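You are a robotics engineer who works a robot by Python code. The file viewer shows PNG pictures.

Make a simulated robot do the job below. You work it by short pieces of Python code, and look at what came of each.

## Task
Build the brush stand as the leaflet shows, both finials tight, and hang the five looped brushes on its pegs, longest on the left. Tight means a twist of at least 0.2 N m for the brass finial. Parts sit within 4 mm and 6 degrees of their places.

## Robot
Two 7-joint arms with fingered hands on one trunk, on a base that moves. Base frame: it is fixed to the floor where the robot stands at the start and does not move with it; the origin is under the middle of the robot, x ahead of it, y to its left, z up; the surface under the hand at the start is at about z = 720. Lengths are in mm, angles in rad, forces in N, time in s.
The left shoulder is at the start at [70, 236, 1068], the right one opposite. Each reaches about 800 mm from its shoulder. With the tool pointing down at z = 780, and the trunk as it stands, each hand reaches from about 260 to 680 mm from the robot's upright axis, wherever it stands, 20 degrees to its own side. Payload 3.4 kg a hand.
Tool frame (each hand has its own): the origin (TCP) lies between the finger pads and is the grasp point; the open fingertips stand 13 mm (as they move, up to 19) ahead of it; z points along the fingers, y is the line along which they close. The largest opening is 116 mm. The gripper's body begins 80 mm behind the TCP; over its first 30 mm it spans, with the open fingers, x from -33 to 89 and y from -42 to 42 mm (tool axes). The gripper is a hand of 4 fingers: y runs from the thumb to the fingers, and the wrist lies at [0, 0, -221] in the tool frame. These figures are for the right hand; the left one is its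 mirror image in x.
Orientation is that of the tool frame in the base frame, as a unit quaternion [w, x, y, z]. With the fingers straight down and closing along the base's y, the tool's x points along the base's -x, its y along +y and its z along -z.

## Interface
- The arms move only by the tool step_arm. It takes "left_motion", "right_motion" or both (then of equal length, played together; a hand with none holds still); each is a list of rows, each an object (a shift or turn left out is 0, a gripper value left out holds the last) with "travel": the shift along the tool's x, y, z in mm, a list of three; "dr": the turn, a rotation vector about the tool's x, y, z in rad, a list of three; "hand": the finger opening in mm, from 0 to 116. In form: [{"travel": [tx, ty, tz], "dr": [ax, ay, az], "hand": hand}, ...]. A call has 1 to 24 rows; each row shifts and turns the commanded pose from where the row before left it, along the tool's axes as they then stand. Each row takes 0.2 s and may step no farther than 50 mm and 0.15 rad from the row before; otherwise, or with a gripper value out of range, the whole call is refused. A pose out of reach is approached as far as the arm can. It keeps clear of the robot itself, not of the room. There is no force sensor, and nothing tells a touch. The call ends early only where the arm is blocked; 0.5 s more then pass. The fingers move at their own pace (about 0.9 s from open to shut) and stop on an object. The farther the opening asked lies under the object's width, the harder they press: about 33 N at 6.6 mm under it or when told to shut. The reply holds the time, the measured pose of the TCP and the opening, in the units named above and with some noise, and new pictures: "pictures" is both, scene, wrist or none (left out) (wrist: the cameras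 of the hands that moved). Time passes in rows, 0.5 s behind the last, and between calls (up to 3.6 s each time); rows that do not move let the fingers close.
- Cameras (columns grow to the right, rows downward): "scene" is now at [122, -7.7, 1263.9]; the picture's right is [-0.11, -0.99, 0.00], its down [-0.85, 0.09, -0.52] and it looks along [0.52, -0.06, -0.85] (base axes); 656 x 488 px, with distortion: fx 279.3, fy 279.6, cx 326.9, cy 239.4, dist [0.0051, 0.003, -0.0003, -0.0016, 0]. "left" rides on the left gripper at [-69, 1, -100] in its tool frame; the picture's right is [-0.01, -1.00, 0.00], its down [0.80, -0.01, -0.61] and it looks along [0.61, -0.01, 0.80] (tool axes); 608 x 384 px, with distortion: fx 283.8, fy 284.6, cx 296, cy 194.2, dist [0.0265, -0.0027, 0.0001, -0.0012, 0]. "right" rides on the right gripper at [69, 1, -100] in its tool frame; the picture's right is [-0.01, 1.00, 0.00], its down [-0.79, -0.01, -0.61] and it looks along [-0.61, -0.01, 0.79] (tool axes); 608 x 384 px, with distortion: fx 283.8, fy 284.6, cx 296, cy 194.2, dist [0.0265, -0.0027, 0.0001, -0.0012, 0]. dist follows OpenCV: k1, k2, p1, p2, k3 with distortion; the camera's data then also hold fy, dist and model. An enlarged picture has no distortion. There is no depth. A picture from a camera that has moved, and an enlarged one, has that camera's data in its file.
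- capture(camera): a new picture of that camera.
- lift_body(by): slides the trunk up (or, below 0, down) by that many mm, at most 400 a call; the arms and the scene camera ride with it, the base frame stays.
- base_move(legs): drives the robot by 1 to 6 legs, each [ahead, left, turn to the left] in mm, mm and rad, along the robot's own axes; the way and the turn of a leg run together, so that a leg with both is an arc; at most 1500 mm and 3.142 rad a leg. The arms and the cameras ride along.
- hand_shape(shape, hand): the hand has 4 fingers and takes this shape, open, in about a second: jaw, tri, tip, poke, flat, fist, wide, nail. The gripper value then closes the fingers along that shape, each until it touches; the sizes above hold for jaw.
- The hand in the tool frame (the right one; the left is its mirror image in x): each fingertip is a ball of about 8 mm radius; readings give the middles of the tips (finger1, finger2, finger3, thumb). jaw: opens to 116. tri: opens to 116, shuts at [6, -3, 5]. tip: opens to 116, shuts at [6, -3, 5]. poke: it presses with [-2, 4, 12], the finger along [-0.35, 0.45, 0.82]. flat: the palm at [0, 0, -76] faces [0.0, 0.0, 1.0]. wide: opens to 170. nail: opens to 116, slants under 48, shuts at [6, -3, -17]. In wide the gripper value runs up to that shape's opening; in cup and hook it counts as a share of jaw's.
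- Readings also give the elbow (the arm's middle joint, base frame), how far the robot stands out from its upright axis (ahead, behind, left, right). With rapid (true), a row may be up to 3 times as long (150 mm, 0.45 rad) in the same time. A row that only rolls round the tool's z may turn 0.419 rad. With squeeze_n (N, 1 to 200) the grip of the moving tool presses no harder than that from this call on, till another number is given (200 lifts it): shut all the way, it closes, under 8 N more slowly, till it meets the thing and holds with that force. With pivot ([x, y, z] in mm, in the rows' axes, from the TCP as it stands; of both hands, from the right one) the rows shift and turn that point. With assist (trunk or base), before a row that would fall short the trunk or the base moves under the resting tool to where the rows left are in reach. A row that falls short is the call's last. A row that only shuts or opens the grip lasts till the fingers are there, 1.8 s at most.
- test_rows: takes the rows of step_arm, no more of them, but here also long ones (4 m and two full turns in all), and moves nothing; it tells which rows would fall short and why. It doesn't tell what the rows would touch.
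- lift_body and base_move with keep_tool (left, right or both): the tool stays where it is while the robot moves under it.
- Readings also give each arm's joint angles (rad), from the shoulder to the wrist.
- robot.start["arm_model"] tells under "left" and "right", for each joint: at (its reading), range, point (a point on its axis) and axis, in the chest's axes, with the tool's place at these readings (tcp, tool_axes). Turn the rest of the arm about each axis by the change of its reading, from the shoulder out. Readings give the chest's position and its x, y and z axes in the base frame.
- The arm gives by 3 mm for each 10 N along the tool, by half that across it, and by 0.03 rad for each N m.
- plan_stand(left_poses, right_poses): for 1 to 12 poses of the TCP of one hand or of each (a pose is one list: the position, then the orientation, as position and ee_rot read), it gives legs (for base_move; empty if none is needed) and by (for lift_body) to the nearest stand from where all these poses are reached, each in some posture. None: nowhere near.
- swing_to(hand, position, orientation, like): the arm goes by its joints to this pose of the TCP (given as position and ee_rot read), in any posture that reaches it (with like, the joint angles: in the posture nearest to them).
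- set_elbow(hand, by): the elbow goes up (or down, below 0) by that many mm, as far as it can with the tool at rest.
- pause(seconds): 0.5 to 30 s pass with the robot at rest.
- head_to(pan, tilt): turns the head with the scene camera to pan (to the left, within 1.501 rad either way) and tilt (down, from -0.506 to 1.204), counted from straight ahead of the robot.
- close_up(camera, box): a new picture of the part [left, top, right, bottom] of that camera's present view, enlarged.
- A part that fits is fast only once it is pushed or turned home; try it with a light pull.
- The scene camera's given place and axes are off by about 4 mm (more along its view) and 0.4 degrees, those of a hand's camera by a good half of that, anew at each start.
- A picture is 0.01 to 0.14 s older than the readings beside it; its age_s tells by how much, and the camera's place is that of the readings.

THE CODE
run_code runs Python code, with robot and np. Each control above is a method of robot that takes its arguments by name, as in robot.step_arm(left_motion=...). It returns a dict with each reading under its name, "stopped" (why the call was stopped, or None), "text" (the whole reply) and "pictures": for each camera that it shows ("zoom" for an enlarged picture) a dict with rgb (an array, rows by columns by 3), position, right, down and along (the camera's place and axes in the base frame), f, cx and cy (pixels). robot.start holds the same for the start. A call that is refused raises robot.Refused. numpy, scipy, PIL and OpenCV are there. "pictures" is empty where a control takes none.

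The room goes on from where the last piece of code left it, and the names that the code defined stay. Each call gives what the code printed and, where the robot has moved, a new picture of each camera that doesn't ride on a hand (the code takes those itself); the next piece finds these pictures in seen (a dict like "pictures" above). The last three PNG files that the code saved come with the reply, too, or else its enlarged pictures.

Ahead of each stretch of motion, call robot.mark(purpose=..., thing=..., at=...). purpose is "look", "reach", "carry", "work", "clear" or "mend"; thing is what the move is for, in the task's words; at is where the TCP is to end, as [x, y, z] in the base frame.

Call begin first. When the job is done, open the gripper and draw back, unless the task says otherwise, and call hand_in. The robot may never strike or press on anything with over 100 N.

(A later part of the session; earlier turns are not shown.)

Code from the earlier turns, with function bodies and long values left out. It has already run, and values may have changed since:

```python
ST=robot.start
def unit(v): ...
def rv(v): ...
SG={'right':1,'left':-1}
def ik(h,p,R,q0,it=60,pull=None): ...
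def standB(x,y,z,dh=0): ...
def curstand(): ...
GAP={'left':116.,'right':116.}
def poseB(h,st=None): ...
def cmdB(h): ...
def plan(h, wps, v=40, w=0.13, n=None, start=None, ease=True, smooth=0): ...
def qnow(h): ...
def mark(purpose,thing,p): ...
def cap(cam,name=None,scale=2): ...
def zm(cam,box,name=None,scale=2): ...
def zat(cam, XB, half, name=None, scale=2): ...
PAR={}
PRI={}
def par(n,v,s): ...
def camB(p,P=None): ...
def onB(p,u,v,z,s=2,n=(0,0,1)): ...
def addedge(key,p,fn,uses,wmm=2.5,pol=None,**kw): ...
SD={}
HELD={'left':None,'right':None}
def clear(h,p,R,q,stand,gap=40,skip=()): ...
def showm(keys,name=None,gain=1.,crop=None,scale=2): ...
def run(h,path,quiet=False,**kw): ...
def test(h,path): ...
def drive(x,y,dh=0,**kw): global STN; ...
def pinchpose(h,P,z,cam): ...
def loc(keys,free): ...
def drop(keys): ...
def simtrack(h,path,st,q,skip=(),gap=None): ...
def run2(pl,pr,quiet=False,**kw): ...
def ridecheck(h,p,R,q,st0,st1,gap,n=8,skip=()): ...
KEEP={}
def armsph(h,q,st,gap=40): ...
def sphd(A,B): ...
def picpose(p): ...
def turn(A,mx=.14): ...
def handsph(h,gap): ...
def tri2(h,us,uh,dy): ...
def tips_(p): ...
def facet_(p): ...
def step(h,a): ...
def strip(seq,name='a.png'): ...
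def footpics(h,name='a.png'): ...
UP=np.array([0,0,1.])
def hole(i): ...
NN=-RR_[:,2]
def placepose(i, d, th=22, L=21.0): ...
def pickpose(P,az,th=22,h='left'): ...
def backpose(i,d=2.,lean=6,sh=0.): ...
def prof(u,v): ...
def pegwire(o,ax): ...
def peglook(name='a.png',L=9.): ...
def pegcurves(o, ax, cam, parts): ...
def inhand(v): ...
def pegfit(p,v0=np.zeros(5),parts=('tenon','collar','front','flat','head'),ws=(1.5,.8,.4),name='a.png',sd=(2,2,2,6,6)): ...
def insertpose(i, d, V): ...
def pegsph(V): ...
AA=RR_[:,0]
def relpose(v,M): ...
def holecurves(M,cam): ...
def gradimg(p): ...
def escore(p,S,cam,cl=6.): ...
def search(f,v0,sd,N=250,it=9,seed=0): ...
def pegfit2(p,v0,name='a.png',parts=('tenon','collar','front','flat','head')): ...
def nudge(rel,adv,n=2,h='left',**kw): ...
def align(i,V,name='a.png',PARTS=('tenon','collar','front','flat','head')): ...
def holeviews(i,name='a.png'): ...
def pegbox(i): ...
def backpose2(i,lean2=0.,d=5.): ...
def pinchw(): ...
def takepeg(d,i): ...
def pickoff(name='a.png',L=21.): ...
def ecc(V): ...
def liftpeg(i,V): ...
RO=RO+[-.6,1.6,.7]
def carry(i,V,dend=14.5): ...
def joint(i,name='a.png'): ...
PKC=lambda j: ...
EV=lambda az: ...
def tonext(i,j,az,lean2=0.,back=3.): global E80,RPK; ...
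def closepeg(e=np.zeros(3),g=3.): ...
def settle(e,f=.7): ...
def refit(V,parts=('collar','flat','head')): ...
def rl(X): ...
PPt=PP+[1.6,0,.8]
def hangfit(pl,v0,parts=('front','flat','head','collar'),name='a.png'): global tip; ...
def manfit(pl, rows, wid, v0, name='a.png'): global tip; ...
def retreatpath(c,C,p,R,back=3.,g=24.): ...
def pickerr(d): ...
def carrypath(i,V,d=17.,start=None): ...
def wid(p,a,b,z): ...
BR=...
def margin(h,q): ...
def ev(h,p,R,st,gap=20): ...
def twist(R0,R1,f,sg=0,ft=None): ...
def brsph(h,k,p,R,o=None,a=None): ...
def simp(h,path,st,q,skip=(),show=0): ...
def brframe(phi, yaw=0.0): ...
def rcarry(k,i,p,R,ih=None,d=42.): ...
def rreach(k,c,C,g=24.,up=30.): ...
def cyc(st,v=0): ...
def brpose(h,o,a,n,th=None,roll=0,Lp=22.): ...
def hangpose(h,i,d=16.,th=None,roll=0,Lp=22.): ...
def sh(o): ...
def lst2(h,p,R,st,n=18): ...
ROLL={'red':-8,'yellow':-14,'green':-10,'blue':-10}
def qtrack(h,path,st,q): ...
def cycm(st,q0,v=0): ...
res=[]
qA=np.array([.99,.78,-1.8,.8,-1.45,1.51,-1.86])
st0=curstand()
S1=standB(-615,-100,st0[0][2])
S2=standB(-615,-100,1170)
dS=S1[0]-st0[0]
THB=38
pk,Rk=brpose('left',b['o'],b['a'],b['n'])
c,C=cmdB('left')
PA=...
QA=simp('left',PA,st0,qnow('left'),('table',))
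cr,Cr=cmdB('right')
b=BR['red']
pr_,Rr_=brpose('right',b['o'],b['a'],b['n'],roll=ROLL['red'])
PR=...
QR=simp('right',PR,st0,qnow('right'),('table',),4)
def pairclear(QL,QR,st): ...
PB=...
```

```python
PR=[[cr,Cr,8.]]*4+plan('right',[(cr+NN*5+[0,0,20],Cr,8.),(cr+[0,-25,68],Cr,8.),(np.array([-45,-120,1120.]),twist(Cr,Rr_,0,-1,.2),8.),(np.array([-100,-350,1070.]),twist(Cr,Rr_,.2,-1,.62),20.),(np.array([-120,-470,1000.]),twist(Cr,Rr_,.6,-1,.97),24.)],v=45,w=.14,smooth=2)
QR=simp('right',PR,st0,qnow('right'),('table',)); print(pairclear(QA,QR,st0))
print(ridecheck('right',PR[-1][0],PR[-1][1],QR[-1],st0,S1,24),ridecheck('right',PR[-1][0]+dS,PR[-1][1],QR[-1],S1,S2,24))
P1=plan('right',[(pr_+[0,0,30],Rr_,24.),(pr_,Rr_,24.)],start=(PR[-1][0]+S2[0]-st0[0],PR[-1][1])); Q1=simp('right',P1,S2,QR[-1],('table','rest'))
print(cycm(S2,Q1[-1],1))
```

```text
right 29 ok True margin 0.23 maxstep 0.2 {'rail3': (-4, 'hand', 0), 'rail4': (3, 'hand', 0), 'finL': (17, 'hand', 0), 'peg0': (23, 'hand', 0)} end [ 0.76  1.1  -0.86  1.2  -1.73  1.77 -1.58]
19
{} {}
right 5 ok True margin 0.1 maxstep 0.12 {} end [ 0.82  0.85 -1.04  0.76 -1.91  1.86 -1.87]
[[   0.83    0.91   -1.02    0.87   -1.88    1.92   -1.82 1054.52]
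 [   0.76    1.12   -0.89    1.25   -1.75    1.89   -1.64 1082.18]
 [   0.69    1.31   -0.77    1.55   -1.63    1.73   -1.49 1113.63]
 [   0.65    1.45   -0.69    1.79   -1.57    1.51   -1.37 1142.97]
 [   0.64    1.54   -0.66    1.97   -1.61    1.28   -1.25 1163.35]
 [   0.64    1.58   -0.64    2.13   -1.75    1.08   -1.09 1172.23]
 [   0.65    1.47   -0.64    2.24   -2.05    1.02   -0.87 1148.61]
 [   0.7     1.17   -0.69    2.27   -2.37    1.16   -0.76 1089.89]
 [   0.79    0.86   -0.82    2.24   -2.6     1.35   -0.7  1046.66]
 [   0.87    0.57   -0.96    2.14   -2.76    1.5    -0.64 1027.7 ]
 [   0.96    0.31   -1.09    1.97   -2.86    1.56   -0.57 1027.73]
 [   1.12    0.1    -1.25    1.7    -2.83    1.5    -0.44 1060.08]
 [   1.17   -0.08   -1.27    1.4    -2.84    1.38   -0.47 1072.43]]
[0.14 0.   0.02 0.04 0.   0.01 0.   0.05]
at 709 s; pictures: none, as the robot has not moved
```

```python
assert test('right',PR)
mark('clear','pegs',PA[-1][0]); run2(PA,PR)
print(ridecheck('left',*poseB('left'),qnow('left'),curstand(),S1,26),ridecheck('right',*poseB('right'),qnow('right'),curstand(),S1,24))
cap('right','a.png'); p=zat('scene',RO,230,'b.png')
```

```text
every row is in reach
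left t 716.8 at [-149.15  260.21  926.2 ] err [0.85 0.21 1.2 ] rot err mrad [ 5.4   5.71 -2.88] gap 25.4 q [0.77, 1.22, -1.9, 2.21, -0.43, -1.1, -1.04] elb [-378.  482. 1260.] chest z 1352.4
right t 716.8 at [-118.83 -472.88 1001.9 ] err [ 1.17 -2.88  1.9 ] rot err mrad [-1.14  1.24 -3.7 ] gap 21.9 q [0.76, 1.1, -0.85, 1.2, -1.74, 1.78, -1.58] elb [-343. -473. 1262.] chest z 1352.4
{} {}
at 717 s; pictures: scene, a.png, b.png
```

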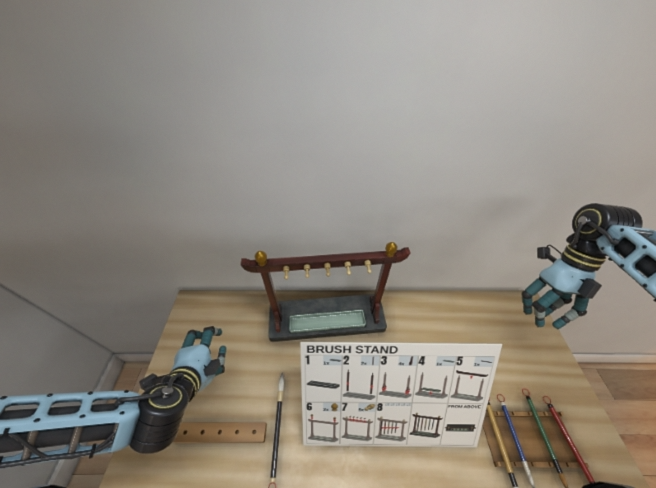

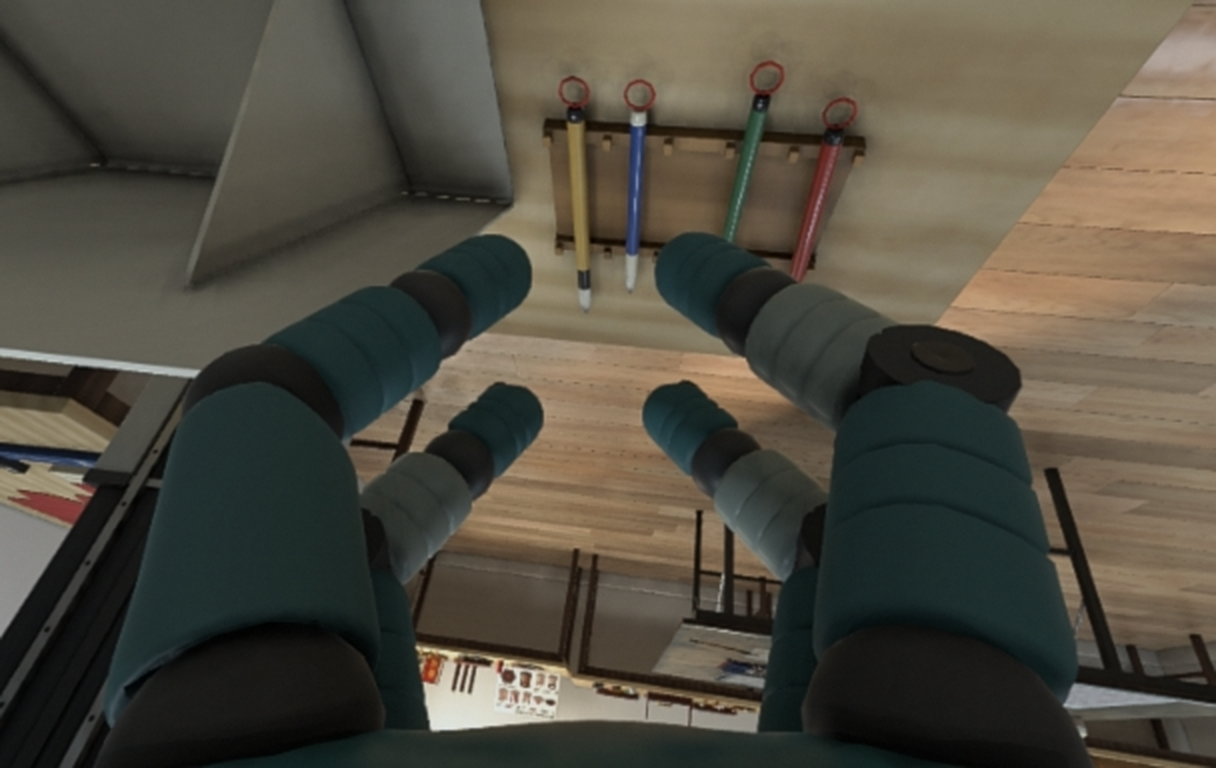

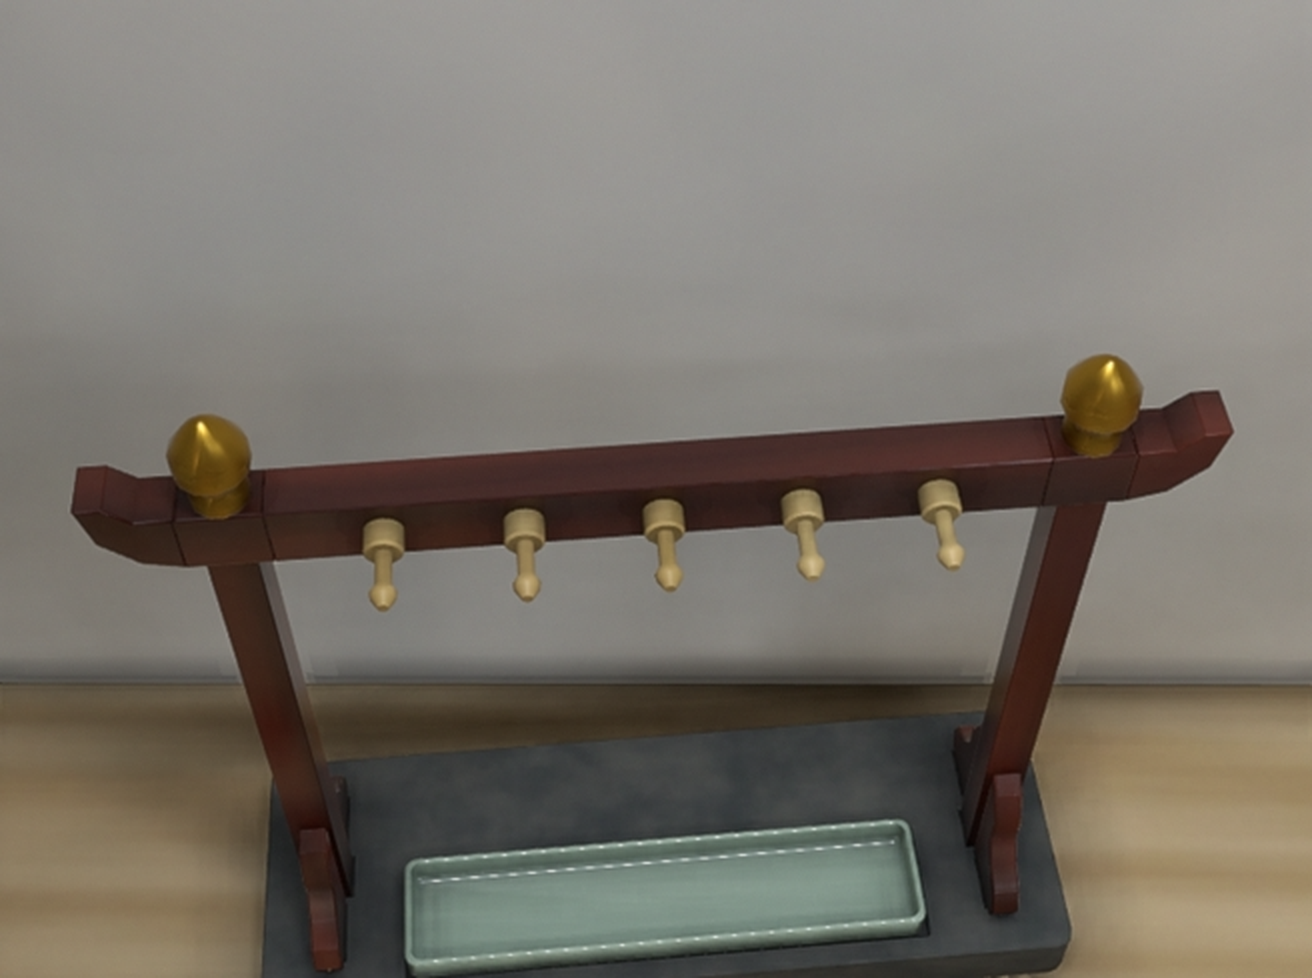

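```python
KEEP['pegs1']=p; KEEP['restR']=zat('right',np.array([-240,-500,737.]),115,'a.png')
mark('reach','black brush',pk)
drive(-615,-100)
p2=zat('scene',np.array([-380,121,725.]),70,'b.png'); p3=zat('scene',RO,150,'c.png')
```

```text
stand [-611.57  -97.98 1352.5 ] [-0.09  2.52 -3.1 ]
left t 718.9 at [-236.41  162.42  925.6 ] err [0. 0. 0.] rot err mrad [0. 0. 0.] gap 25.4 q [0.77, 1.22, -1.9, 2.2, -0.44, -1.1, -1.03] elb [-467.  387. 1261.] chest z 1352.5
right t 718.9 at [-210.77 -570.18 1001.6 ] err [0. 0. 0.] rot err mrad [0. 0. 0.] gap 21.9 q [0.76, 1.1, -0.85, 1.2, -1.74, 1.78, -1.58] elb [-432. -568. 1263.] chest z 1352.5
at 719 s; pictures: scene, a.png, b.png, c.png
```

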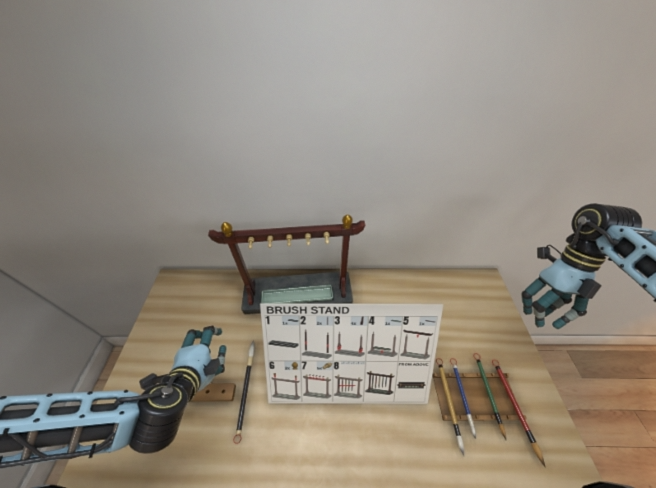

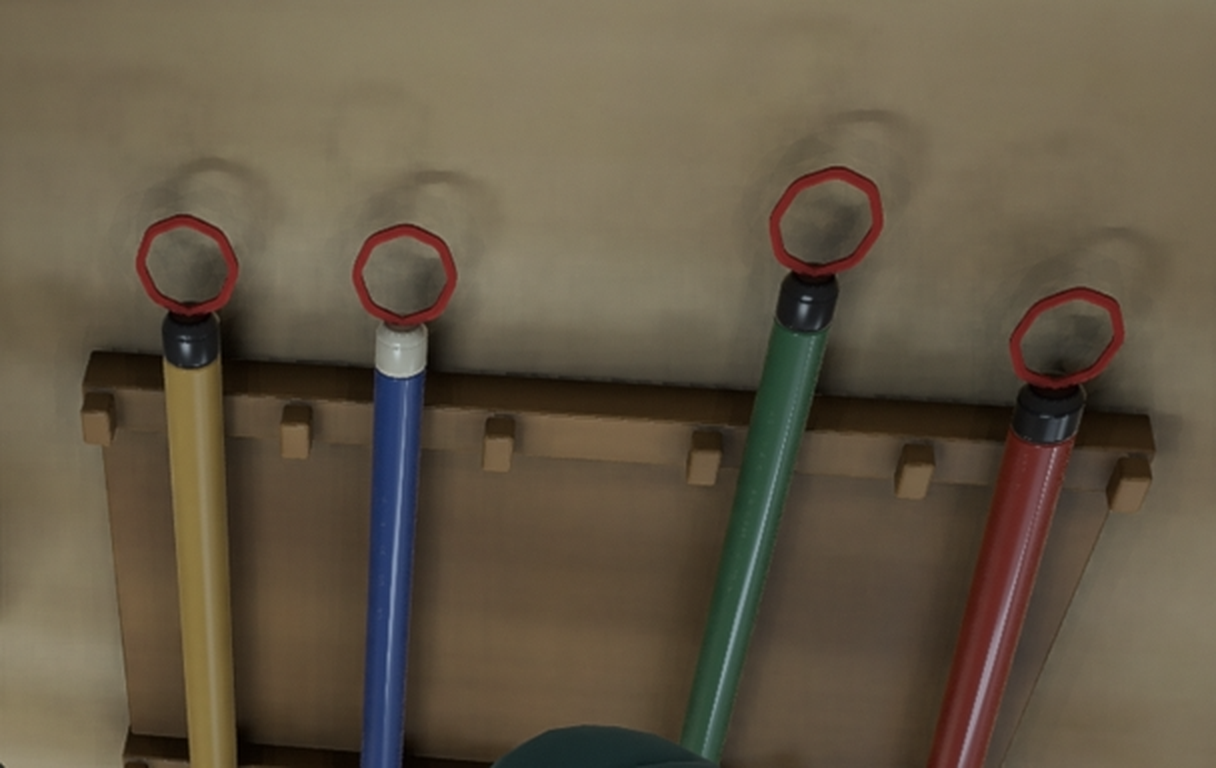

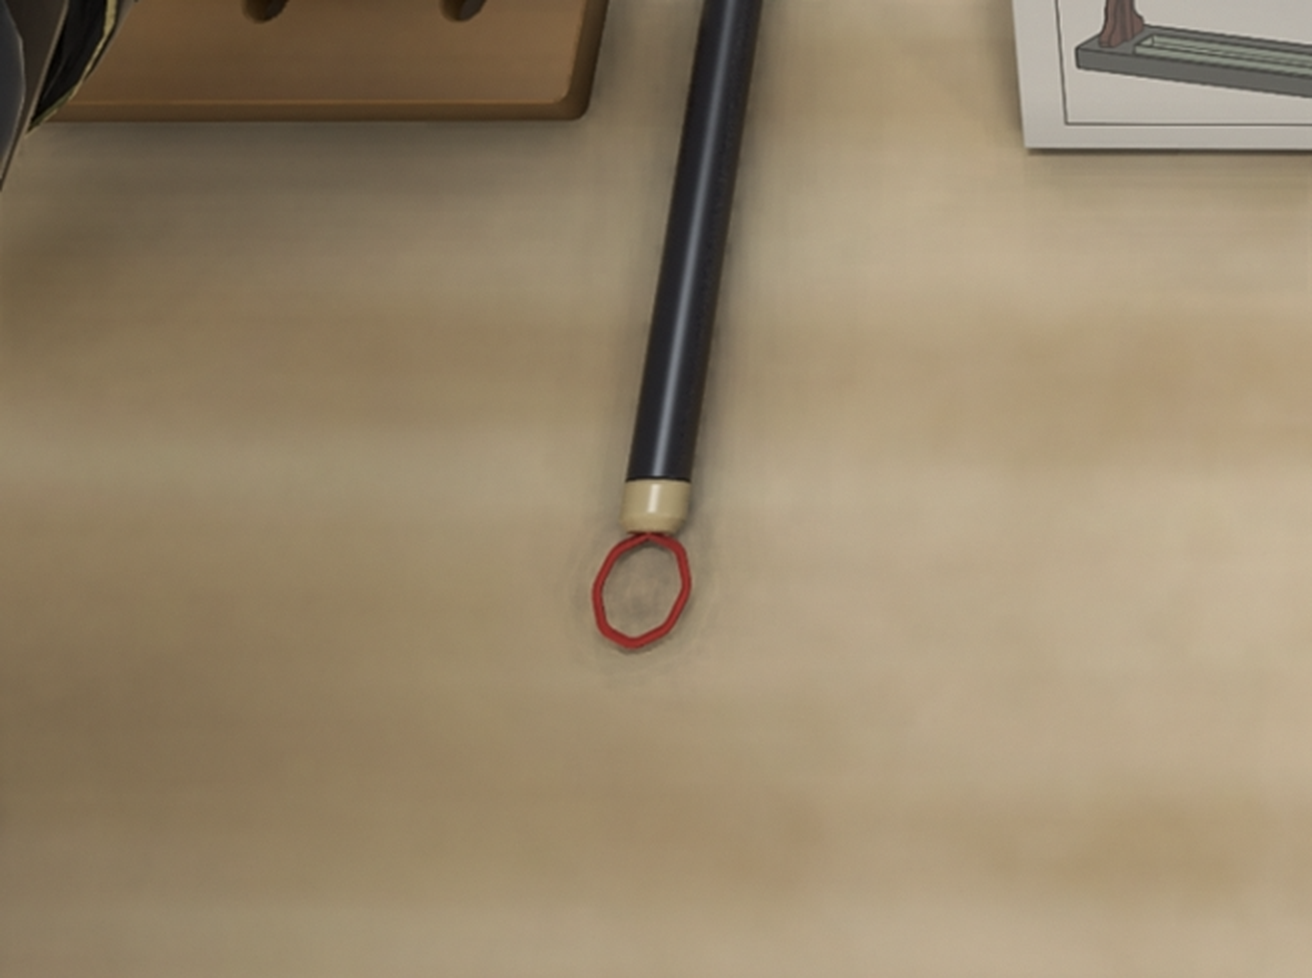

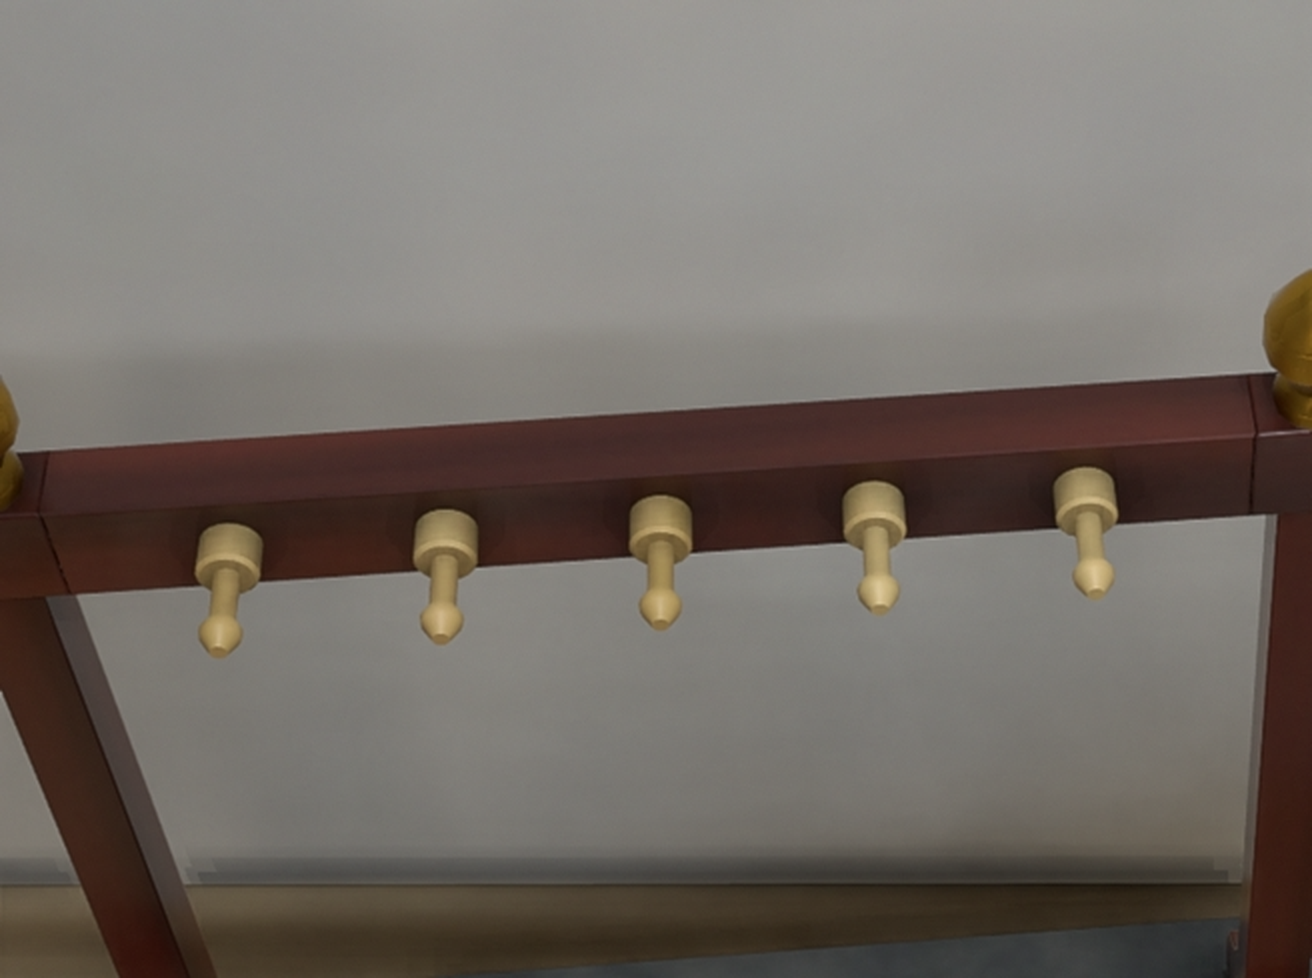

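```python
KEEP['black2']=p2; KEEP['pegs2']=p3
KEEP['rest2']=zat('scene',np.array([-240,-500,737.]),115)
KEEP['all2']=zat('scene',np.array([-330,-510,737.]),190,'a.png')
```

```text
at 719 s; pictures: a.png
```

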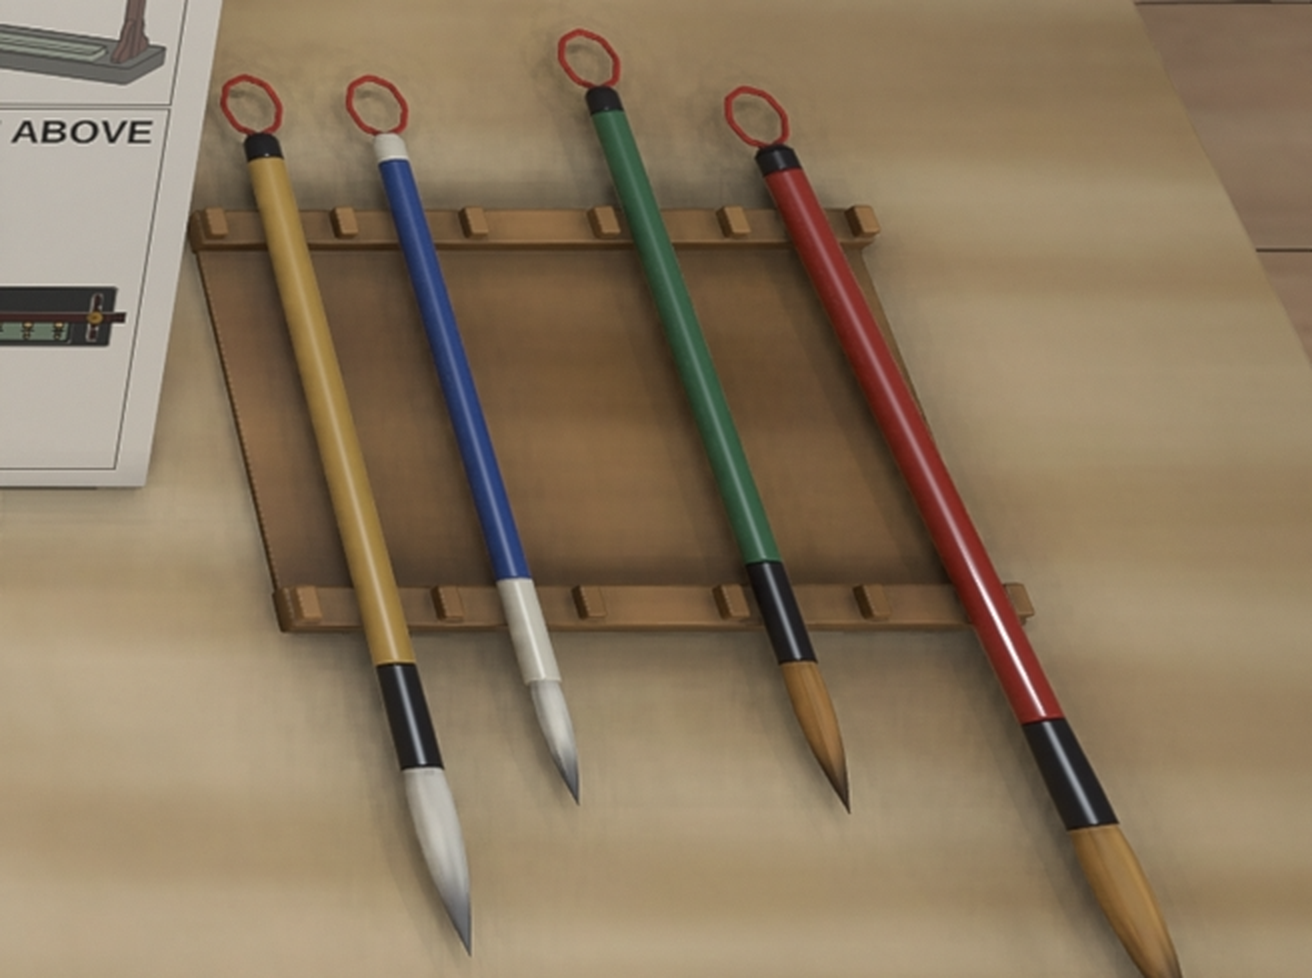

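```python
LP=dict(R=9.,w=.95)
def brcurves(o,a,n,cam,r,RL=None,rw=None,hand=(18,60),skip=()):
    RL=RL or LP['R']; rw=rw or LP['w']; s=np.cross(a,n); t=np.arange(9)*np.pi/4; Vx=o+RL*(np.outer(np.cos(t),a)+np.outer(np.sin(t),s)); S=[]
    for j,(A,B) in enumerate(zip(Vx[:-1],Vx[1:])):
        if j in skip: continue
        u=unit(np.cross(B-A,cam-A)); A2,B2=A+(B-A)*(.4 if j==0 else .08),B+(A-B)*(.4 if j==7 else .08); S+=[(A2+u*rw,B2+u*rw),(A2-u*rw,B2-u*rw)]
    if hand:
        u=unit(np.cross(a,cam-o)); zs=np.linspace(*hand,4)
        for sg in (-1,1): S+=[(o+a*z0+u*r*sg,o+a*z1+u*r*sg) for z0,z1 in zip(zs[:-1],zs[1:])]
    return S
def brv(v,F):
    # F: (o,a,n); v: shift (3) and turn in degrees about a, n, s
    o,a,n=F; D=rv(np.radians(v[3]*a+v[4]*n+v[5]*np.cross(a,n))); return o+v[:3],D@a,D@n
par('lp',[9.,.95],[1,.4])
VW={k:['loops','restR','rest2'] for k in ('red','yellow','green','blue')}; VW['black']=['black','black2']
F0={k:(b['o'].copy(),b['a'].copy(),b['n'].copy()) for k,b in BR.items()}
BR['red']['r']=6.6; BR['yellow']['r']=5.5; BR['green']['r']=5.1; BR['blue']['r']=4.6
keys=[]; free=['lp']
for k in BR:
    par('b'+k,np.zeros(6),[3,3,3,20,3,2]); par('r'+k,[BR[k]['r']],[1]); free+=['b'+k,'r'+k]
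# each view gets its own small shift, found first
OFF={}
for k in BR:
    for v in VW[k]:
        p=KEEP[v]; cam=camB(p); e1,e2=cam[1][:,0],cam[1][:,1]
        def f(x): return escore(p,brcurves(*brv(np.r_[e1*x[0]+e2*x[1],x[2],0,0],F0[k]),cam[0],BR[k]['r']),cam)
        x,s=search(f,[0,0,0],[1.5,1.5,10],N=160,it=7); OFF[k,v]=(e1*x[0]+e2*x[1],x[2]); print(k,v,x.round(1),round(s,1))
    PAR['b'+k][3]=np.mean([OFF[k,v][1] for v in VW[k]])
for w in (.6,.4):
    keys=[]
    for k in BR:
        for v in VW[k]:
            p=KEEP[v]; key=k+v; keys.append(key)
            if w==.6: par('o'+key,OFF[k,v][0],[1,1,1]); PRI['o'+key]=(np.zeros(3),np.ones(3)); free.append('o'+key)
            addedge(key,p,lambda P,k=k,key=key,c=camB(p)[0]:brcurves(*brv(P['b'+k]+np.r_[P['o'+key],0,0,0],F0[k]),c,P['r'+k][0],*P['lp']),['b'+k,'r'+k,'lp','o'+key],w,thr=2,step=5)
    print(loc(keys,free))
print(PAR['lp'],SD['lp'])
for k in BR: print(k,PAR['b'+k].round(1),SD['b'+k].round(1),PAR['r'+k].round(2))
showm([k+'restR' for k in ('red','yellow','green','blue')],'a.png',1.3); showm(['blackblack2'],'b.png',1.1)
```

```text
black black [0.2 0.2 3. ] 6.0
black black2 [0. 0. 0.] 6.0
red loops [-0.6  0.3  0.4] 5.7
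red restR [-2.   1.2  2. ] 5.5
red rest2 [0.  0.3 2.5] 5.8
yellow loops [0. 0. 0.] 6.0
yellow restR [-1.  -0.2  7.8] 6.0
yellow rest2 [0. 0. 0.] 6.0
green loops [0. 0. 0.] 6.0
green restR [-1.5 -0.6 -2. ] 6.0
green rest2 [ 0.4  0.9 -1.8] 5.9
blue loops [0. 0. 0.] 6.0
blue restR [-1.1 -0.8 -3.2] 6.0
blue rest2 [0. 0. 0.] 6.0
0.1864930101226952
0.18362805395628332
[9.   0.96] [0.02 0.01]
black [-0.3 -0.2  0.2  0.6  0.1 -0.4] [0.8 1.1 1.9 0.9 0.2 0.4] [6.3]
red [-0.8  1.   0.9  0.6  0.1  0.1] [0.6 0.7 1.1 0.9 0.3 0.6] [6.06]
yellow [-0.4  0.3  0.2  0.5  0.   0.1] [0.6 0.6 1.  0.9 0.1 0.3] [5.5]
green [-0.3  0.6 -0.4  0.4 -0.1  0.7] [0.6 0.7 1.1 0.8 0.2 0.4] [4.86]
blue [-0.2  0.5 -0.6  0.2  0.1  0.3] [0.6 0.6 1.  0.8 0.1 0.3] [4.55]
at 719 s; pictures: a.png, b.png
```

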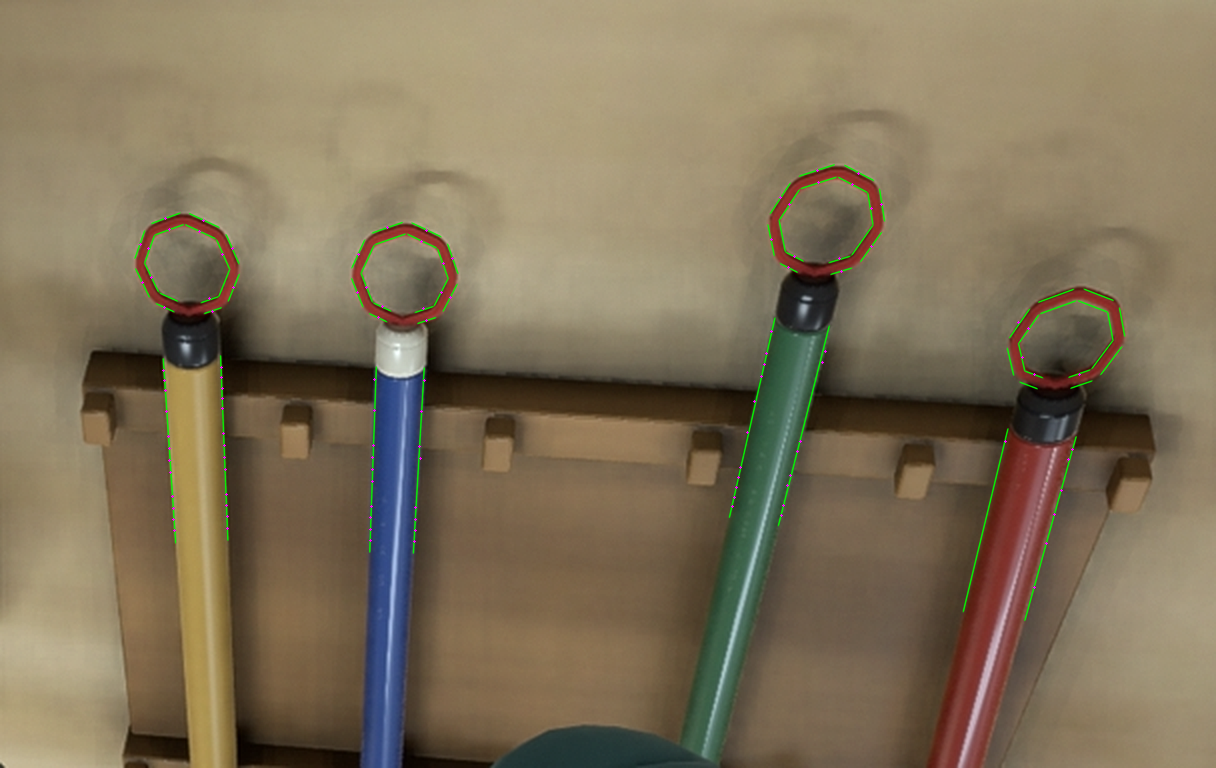

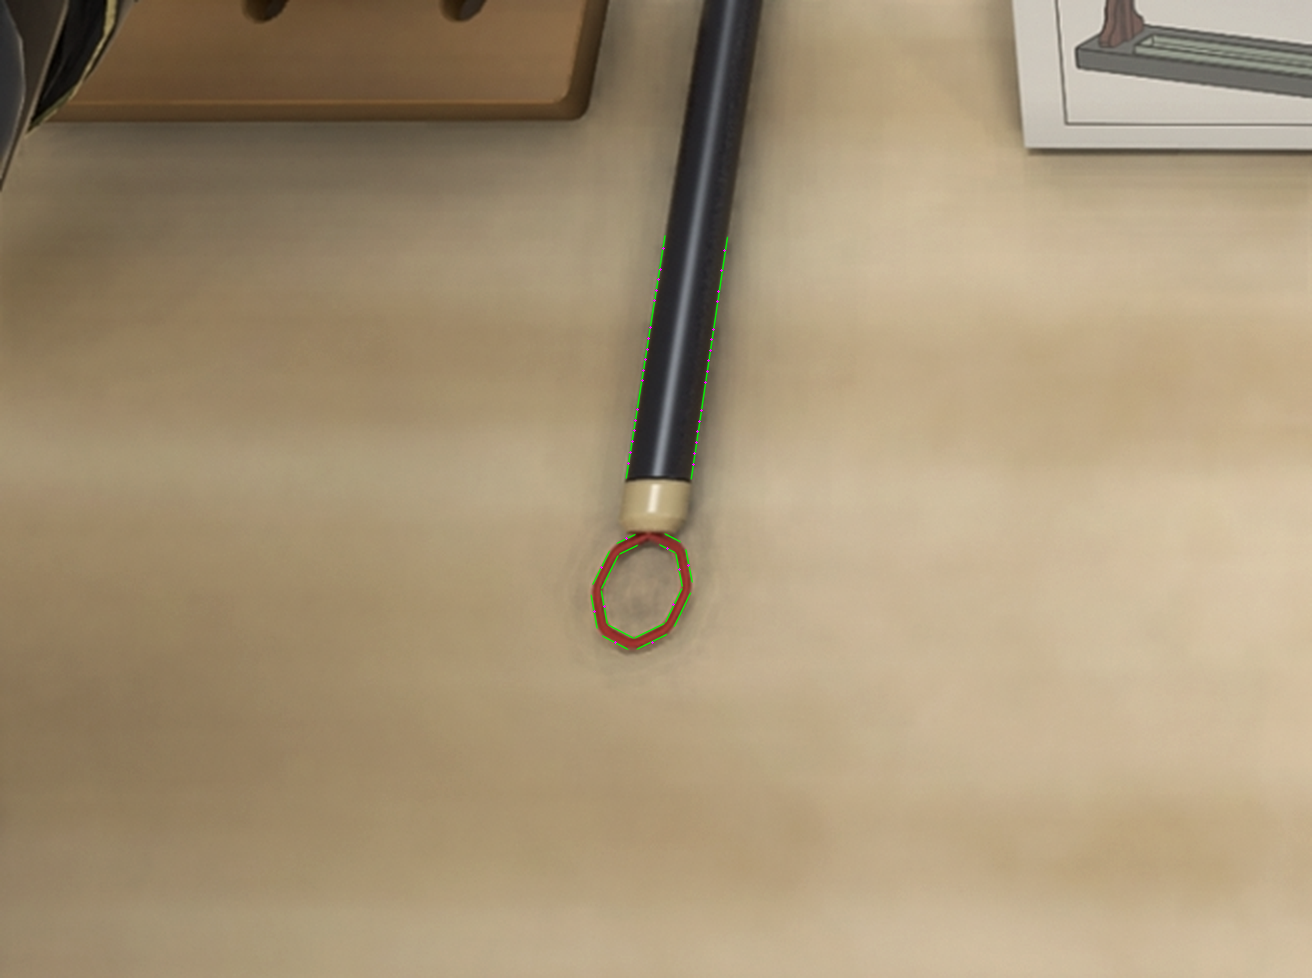

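```python
for k in BR:
    BR[k]['o'],BR[k]['a'],BR[k]['n']=brv(PAR['b'+k]*[1,1,1,0,1,0],F0[k]); BR[k]['r']=float(PAR['r'+k][0])
drop(keys); LP.update(R=9.,w=.96)
def brpose(h,o,a,n,th=None,roll=0,Lp=22.):
    t=np.radians(THB if th is None else th); n=rv(a*np.radians(roll))@n; return pinchpose(h,o+a*Lp,-n*np.cos(t)+a*np.sin(t),-a*np.cos(t)-n*np.sin(t))
b=BR['black']; b['a']=unit(b['a']*[1,1,0]); b['n']=UP.copy(); b['o'][2]=725.3
pk,Rk=brpose('left',b['o']+UP*4.6,b['a'],b['n'],0,0,24.); c,C=cmdB('left'); st=curstand(); HELD['left']=None
PB=plan('left',[(pk+[35,15,95],twist(C,Rk,.75,-1),26.),(pk+[2,0,40],Rk,26.),(pk+[0,0,9],Rk,26.)],v=42,w=.14,smooth=2)
Q=simp('left',PB,st,qnow('left'),('table',))
IH=(Rk.T@(b['o']-pk),Rk.T@np.c_[b['a'],b['n'],np.cross(b['a'],b['n'])]); HELD['left']=brsph('left','black',pk,Rk)
def toolfor(o,a,n,ih): T=np.c_[a,n,np.cross(a,n)]@ih[1].T; return o-T@ih[0],T
def lcarry(p,R,ih,yaw,d=44.,tilt=0):
    D=rv([0,0,-np.radians(yaw)]); D=D@rv(-AA*np.radians(tilt)); ph,Rh=toolfor(hole(0)-NN*d,D@-UP,D@-NN,ih)
    return plan('left',[(p+[2,3,45],R,0),(np.array([-255,245,880.]),twist(R,Rh,.2,1,.35),0),(np.array([-140,270,965.]),twist(R,Rh,.6,1,.75),0),(ph-NN*28+[0,55,4],Rh,0),(ph-NN*10,Rh,0),(ph,Rh,0)],v=40,w=.14,smooth=2,start=(p,R))
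for z in (1352,1260,1170):
  for yaw in (14,20):
    s=standB(*st[0][:2],z); q=ik('left',pk-s[0],Rk,Q[-1])[0]; print(z,yaw,end=' '); Q2=simp('left',lcarry(pk,Rk,IH,yaw,16.),s,q,('table',))
```

```text
left 14 ok True margin 0.32 maxstep 0.1 {'holder': (5, 'hand', 13)} end [ 0.53  0.84 -1.67  1.66  0.61 -0.89 -0.32]
1352 14 left 30 ok True margin 0.47 maxstep 0.19 {'leaf': (-7, 'held', 11), 'postL': (24, 'hand', 28), 'brLF': (8, 'held', 27), 'brLFt': (12, 'held', 27), 'tray': (17, 'held', 29), 'rail3': (6, 'held', 29), 'rail4': (-2, 'held', 29), 'peg0': (-10, 'held', 29), 'holder': (10, 'hand', 0)} end [ 0.82  0.74 -1.79  1.47 -1.11 -1.08 -2.3 ]
1352 20 left 31 ok True margin 0.48 maxstep 0.22 {'leaf': (-7, 'held', 11), 'postL': (23, 'hand', 29), 'brLF': (8, 'held', 28), 'brLFt': (12, 'held', 28), 'tray': (17, 'held', 30), 'rail3': (6, 'held', 30), 'rail4': (-2, 'held', 30), 'peg0': (-10, 'held', 30), 'holder': (10, 'hand', 0)} end [ 0.78  0.79 -1.73  1.46 -1.27 -0.96 -2.2 ]
1260 14 left 30 ok True margin 0.22 maxstep 0.21 {'leaf': (-7, 'held', 11), 'postL': (24, 'hand', 28), 'brLF': (8, 'held', 27), 'brLFt': (12, 'held', 27), 'tray': (17, 'held', 29), 'rail3': (6, 'held', 29), 'rail4': (-2, 'held', 29), 'peg0': (-10, 'held', 29), 'holder': (10, 'hand', 0)} end [ 0.9   0.94 -1.68  1.83 -0.95 -1.01 -2.55]
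1260 20 left 31 ok True margin 0.24 maxstep 0.31 {'leaf': (-7, 'held', 11), 'postL': (23, 'hand', 29), 'brLF': (8, 'held', 28), 'brLFt': (12, 'held', 28), 'tray': (17, 'held', 30), 'rail3': (6, 'held', 30), 'rail4': (-2, 'held', 30), 'peg0': (-10, 'held', 30), 'holder': (10, 'hand', 0)} end [ 0.98  0.98 -1.78  1.81 -1.05 -0.92 -2.41]
1170 14 left 30 ok True margin 0.03 maxstep 0.28 {'leaf': (-7, 'held', 11), 'postL': (24, 'hand', 28), 'brLF': (8, 'held', 27), 'brLFt': (12, 'held', 27), 'tray': (17, 'held', 29), 'rail3': (6, 'held', 29), 'rail4': (-2, 'held', 29), 'peg0': (-10, 'held', 29), 'holder': (10, 'hand', 0)} end [ 1.02  1.08 -1.59  2.08 -0.71 -0.97 -2.77]
1170 20 left 31 ok True margin 0.0 maxstep 0.33 {'leaf': (-7, 'held', 11), 'postL': (23, 'hand', 29), 'brLF': (8, 'held', 28), 'brLFt': (12, 'held', 28), 'tray': (17, 'held', 30), 'rail3': (6, 'held', 30), 'rail4': (-2, 'held', 30), 'peg0': (-10, 'held', 30), 'holder': (10, 'hand', 0)} end [ 1.04  1.14 -1.61  2.06 -0.8  -0.82 -2.67]
at 719 s; pictures: none, as the robot has not moved
```

```python
print('holder corner',onB(KEEP['black2'],583,119,719),onB(KEEP['black2'],568,100,738))
def lcarry(p,R,ih,yaw,d=44.,tilt=0):
    D=rv([0,0,-np.radians(yaw)]); D=D@rv(-AA*np.radians(tilt)); ph,Rh=toolfor(hole(0)-NN*d,D@-UP,D@-NN,ih)
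    return plan('left',[(p+[2,3,45],R,0),(np.array([-260,290,870.]),twist(R,Rh,.2,1,.3),0),(np.array([-150,305,960.]),twist(R,Rh,.6,1,.7),0),(ph-NN*30+[0,70,4],Rh,0),(ph-NN*10,Rh,0),(ph,Rh,0)],v=42,w=.14,smooth=2,start=(p,R))
pk,Rk=brpose('left',b['o']+UP*4.6,b['a'],b['n'],0,0,22.)
IH=(Rk.T@(b['o']-pk),Rk.T@np.c_[b['a'],b['n'],np.cross(b['a'],b['n'])]); HELD['left']=brsph('left','black',pk,Rk)
for yaw in (8,11,14):
    P=lcarry(pk,Rk,IH,yaw,16.); ok,mj,w,Q2=simtrack('left',P,st,Q[-1],('table',),gap=12); print(yaw,len(P),ok,mj,w.get('leaf'),clear('left',P[-1][0],P[-1][1],Q2[-1],st,12)['leaf'])
HELD['left']=None
PB=plan('left',[(pk+[35,12,95],twist(C,Rk,.75,-1),24.),(pk+[2,0,42],Rk,22.),(pk+[0,0,11],Rk,22.)],v=42,w=.14,smooth=2)
Q=simp('left',PB,st,qnow('left'),('table',)); assert test('left',PB)
mark('reach','black brush',pk); run('left',PB,squeeze_n=9)
pz=zm('left',[176,40,416,192],'a.png'); cap('left','b.png'); print(ST['left_fingertips'])
```

```text
holder corner [-313.71  150.07  719.  ] [-313.97  148.4   738.  ]
8 30 True 0.52 (10, 'hand', 29) (10, 'hand')
11 30 True 0.53 (15, 'hand', 29) (15, 'hand')
14 30 True 0.54 (20, 'hand', 29) (20, 'hand')
left 14 ok True margin 0.32 maxstep 0.1 {'holder': (7, 'hand', 13)} end [ 0.53  0.85 -1.67  1.68  0.6  -0.89 -0.32]
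every row is in reach
left t 722.2 at [-355.59  119.43  747.  ] err [-0.21 -0.58  1.1 ] rot err mrad [ 0.  0. -5.] gap 22.5 q [0.52, 0.86, -1.67, 1.69, 0.59, -0.89, -0.31] elb [-445.  323. 1177.] chest z 1352.9
[[-19.3, 19.7, 4.4], [18.4, 19.1, 3.7], [19.3, -18.6, 4.5], [-18.1, -19.4, 5.5]]
at 722 s; pictures: scene, a.png, b.png
```

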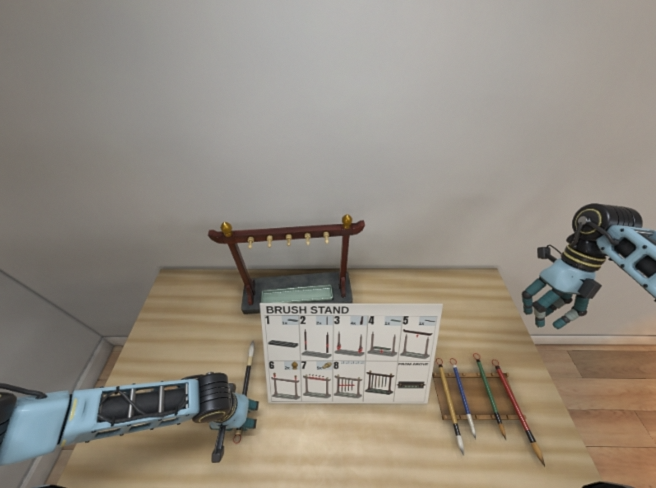

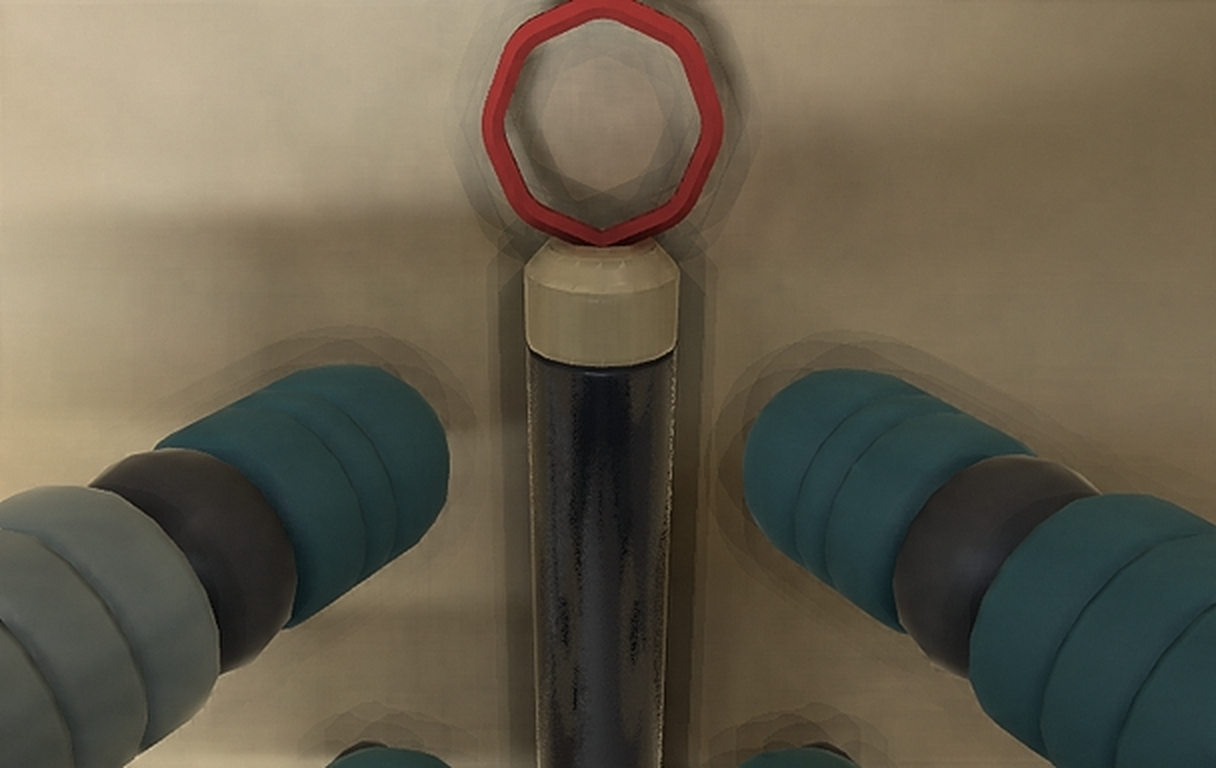

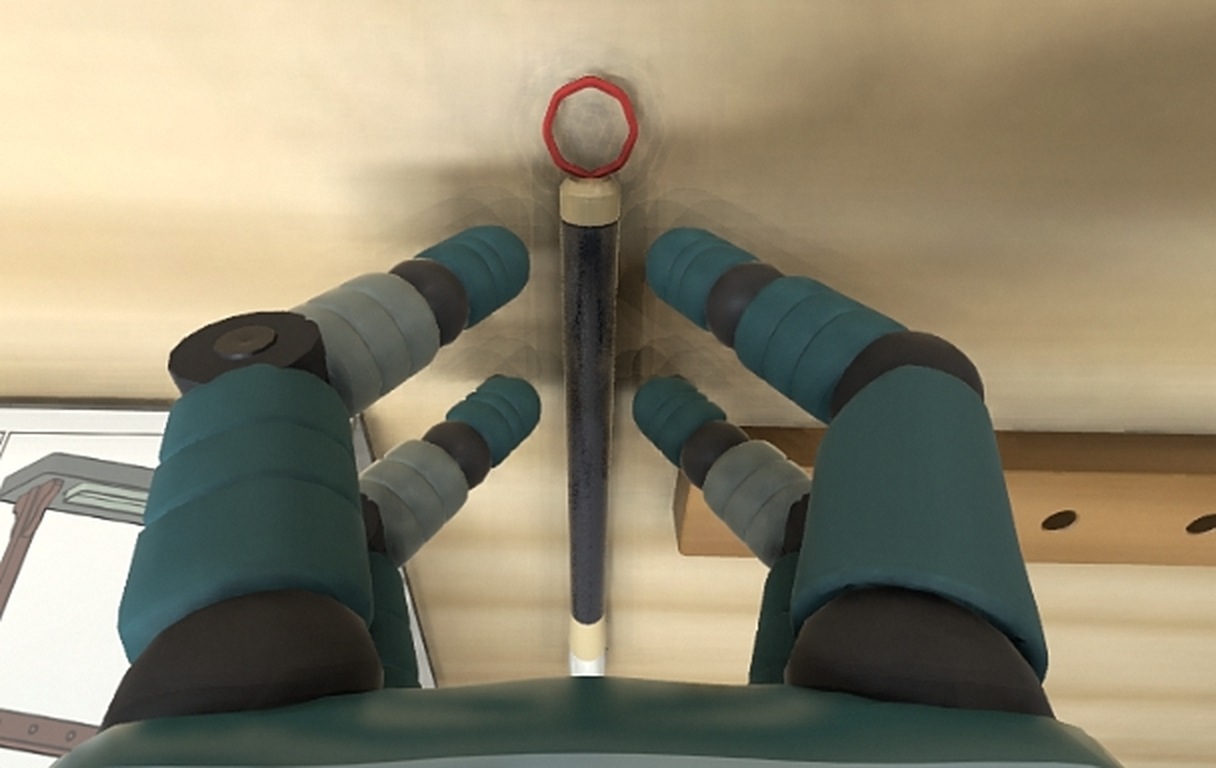

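```python
def brfit(h,k,F,name='a.png',half=42,hand=(18,60),sd0=(1.5,1.5,1.5,6,1,3),pri=(3,3,3,15,4,10),p=None,skip=(),mask=None,gain=1.2):
    p=p or zat(h,F[0]+F[1]*12,half); cam=camB(p); r=BR[k]['r']
    def f(v): return escore(p,brcurves(*brv(v,F),cam[0],r,hand=hand,skip=skip),cam,10.)
    v,s=max((search(f,np.zeros(6),sd0,N=200,it=8,seed=j) for j in range(2)),key=lambda x:x[1]); par('bf',np.zeros(6),pri); PAR['bf']=v.copy()
    for w in (.6,.4): n=addedge('bf',p,lambda P:brcurves(*brv(P['bf'],F),cam[0],r,hand=hand,skip=skip),['bf'],w,thr=2,step=5,mask=mask); res=loc(['bf'],['bf'])
    showm(['bf'],name,gain,scale=1.6); drop(['bf']); G=brv(PAR['bf'],F); t,T=picpose(p); ih=(T.T@(G[0]-t),T.T@np.c_[G[1],G[2],np.cross(G[1],G[2])])
    print('  score',round(s,1),'n',n,'res',round(res,2),'v',PAR['bf'].round(1),'sd',SD['bf'].round(1)); return G,ih,p
def ingrip(h,ih):
    # where the brush's axis passes the camera-side pair of tips: along the brush, off the tips' line (+ = toward the fingertips' ends), sideways
    P=PPt*[-SG[h],1,1] if h=='left' else PPR; d=P-ih[0]; a,n,s=ih[1].T; e=d-a*(d@a)
    print('  pinch at %.1f from the loop, axis %.1f beyond the tips, side %.1f; pitch %.1f roll %.1f yaw %.1f'%(d@a,e@unit(np.cross([0,1.,0],a)*np.sign(np.cross([0,1.,0],a)@n)),-e[1],np.degrees(np.arcsin(a[2])),np.degrees(np.arcsin(n[1])),np.degrees(np.arcsin(a[1]))))
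    return d@a,e
print(SG,PPt); PPR=np.array([19,0,5.])
def ingrip(h,ih):
    P=PPt if h=='left' else PPR; d=P-ih[0]; a,n,s=ih[1].T; e=d-a*(d@a); u=unit(np.cross([0,1.,0],a)); u=u*np.sign(u@n)
    print('  pinch at %.1f from the loop, axis %.1f beyond the tips, side %.1f; pitch %.1f roll %.1f yaw %.1f'%(d@a,e@u,-e[1],np.degrees(np.arcsin(a[2])),np.degrees(np.arcsin(n[1])),np.degrees(np.arcsin(a[1]))))
    return d@a,e
G,ih,p=brfit('left','black',(b['o'],b['a'],b['n'])); ingrip('left',ih); print(G[0].round(1),ih[0].round(1),picpose(p)[0].round(1),poseB('left')[0].round(1))
```

```text
{'right': 1, 'left': -1} [-17.4  -0.8   5.8]
  score 8.8 n 75 res 0.17 v [ 0.1  1.5  0.3 -0.3 -0.   2.9] sd [0.1 0.  0.6 2.9 0.2 2.2]
  pinch at 23.0 from the loop, axis 15.8 beyond the tips, side 0.1; pitch -2.7 roll -0.4 yaw -0.3
[-396.3  121.   725.6] [-39.7  -0.6  22.6] [-356.7  120.6  748.4] [-355.6  119.4  747. ]
at 722 s; pictures: a.png
```

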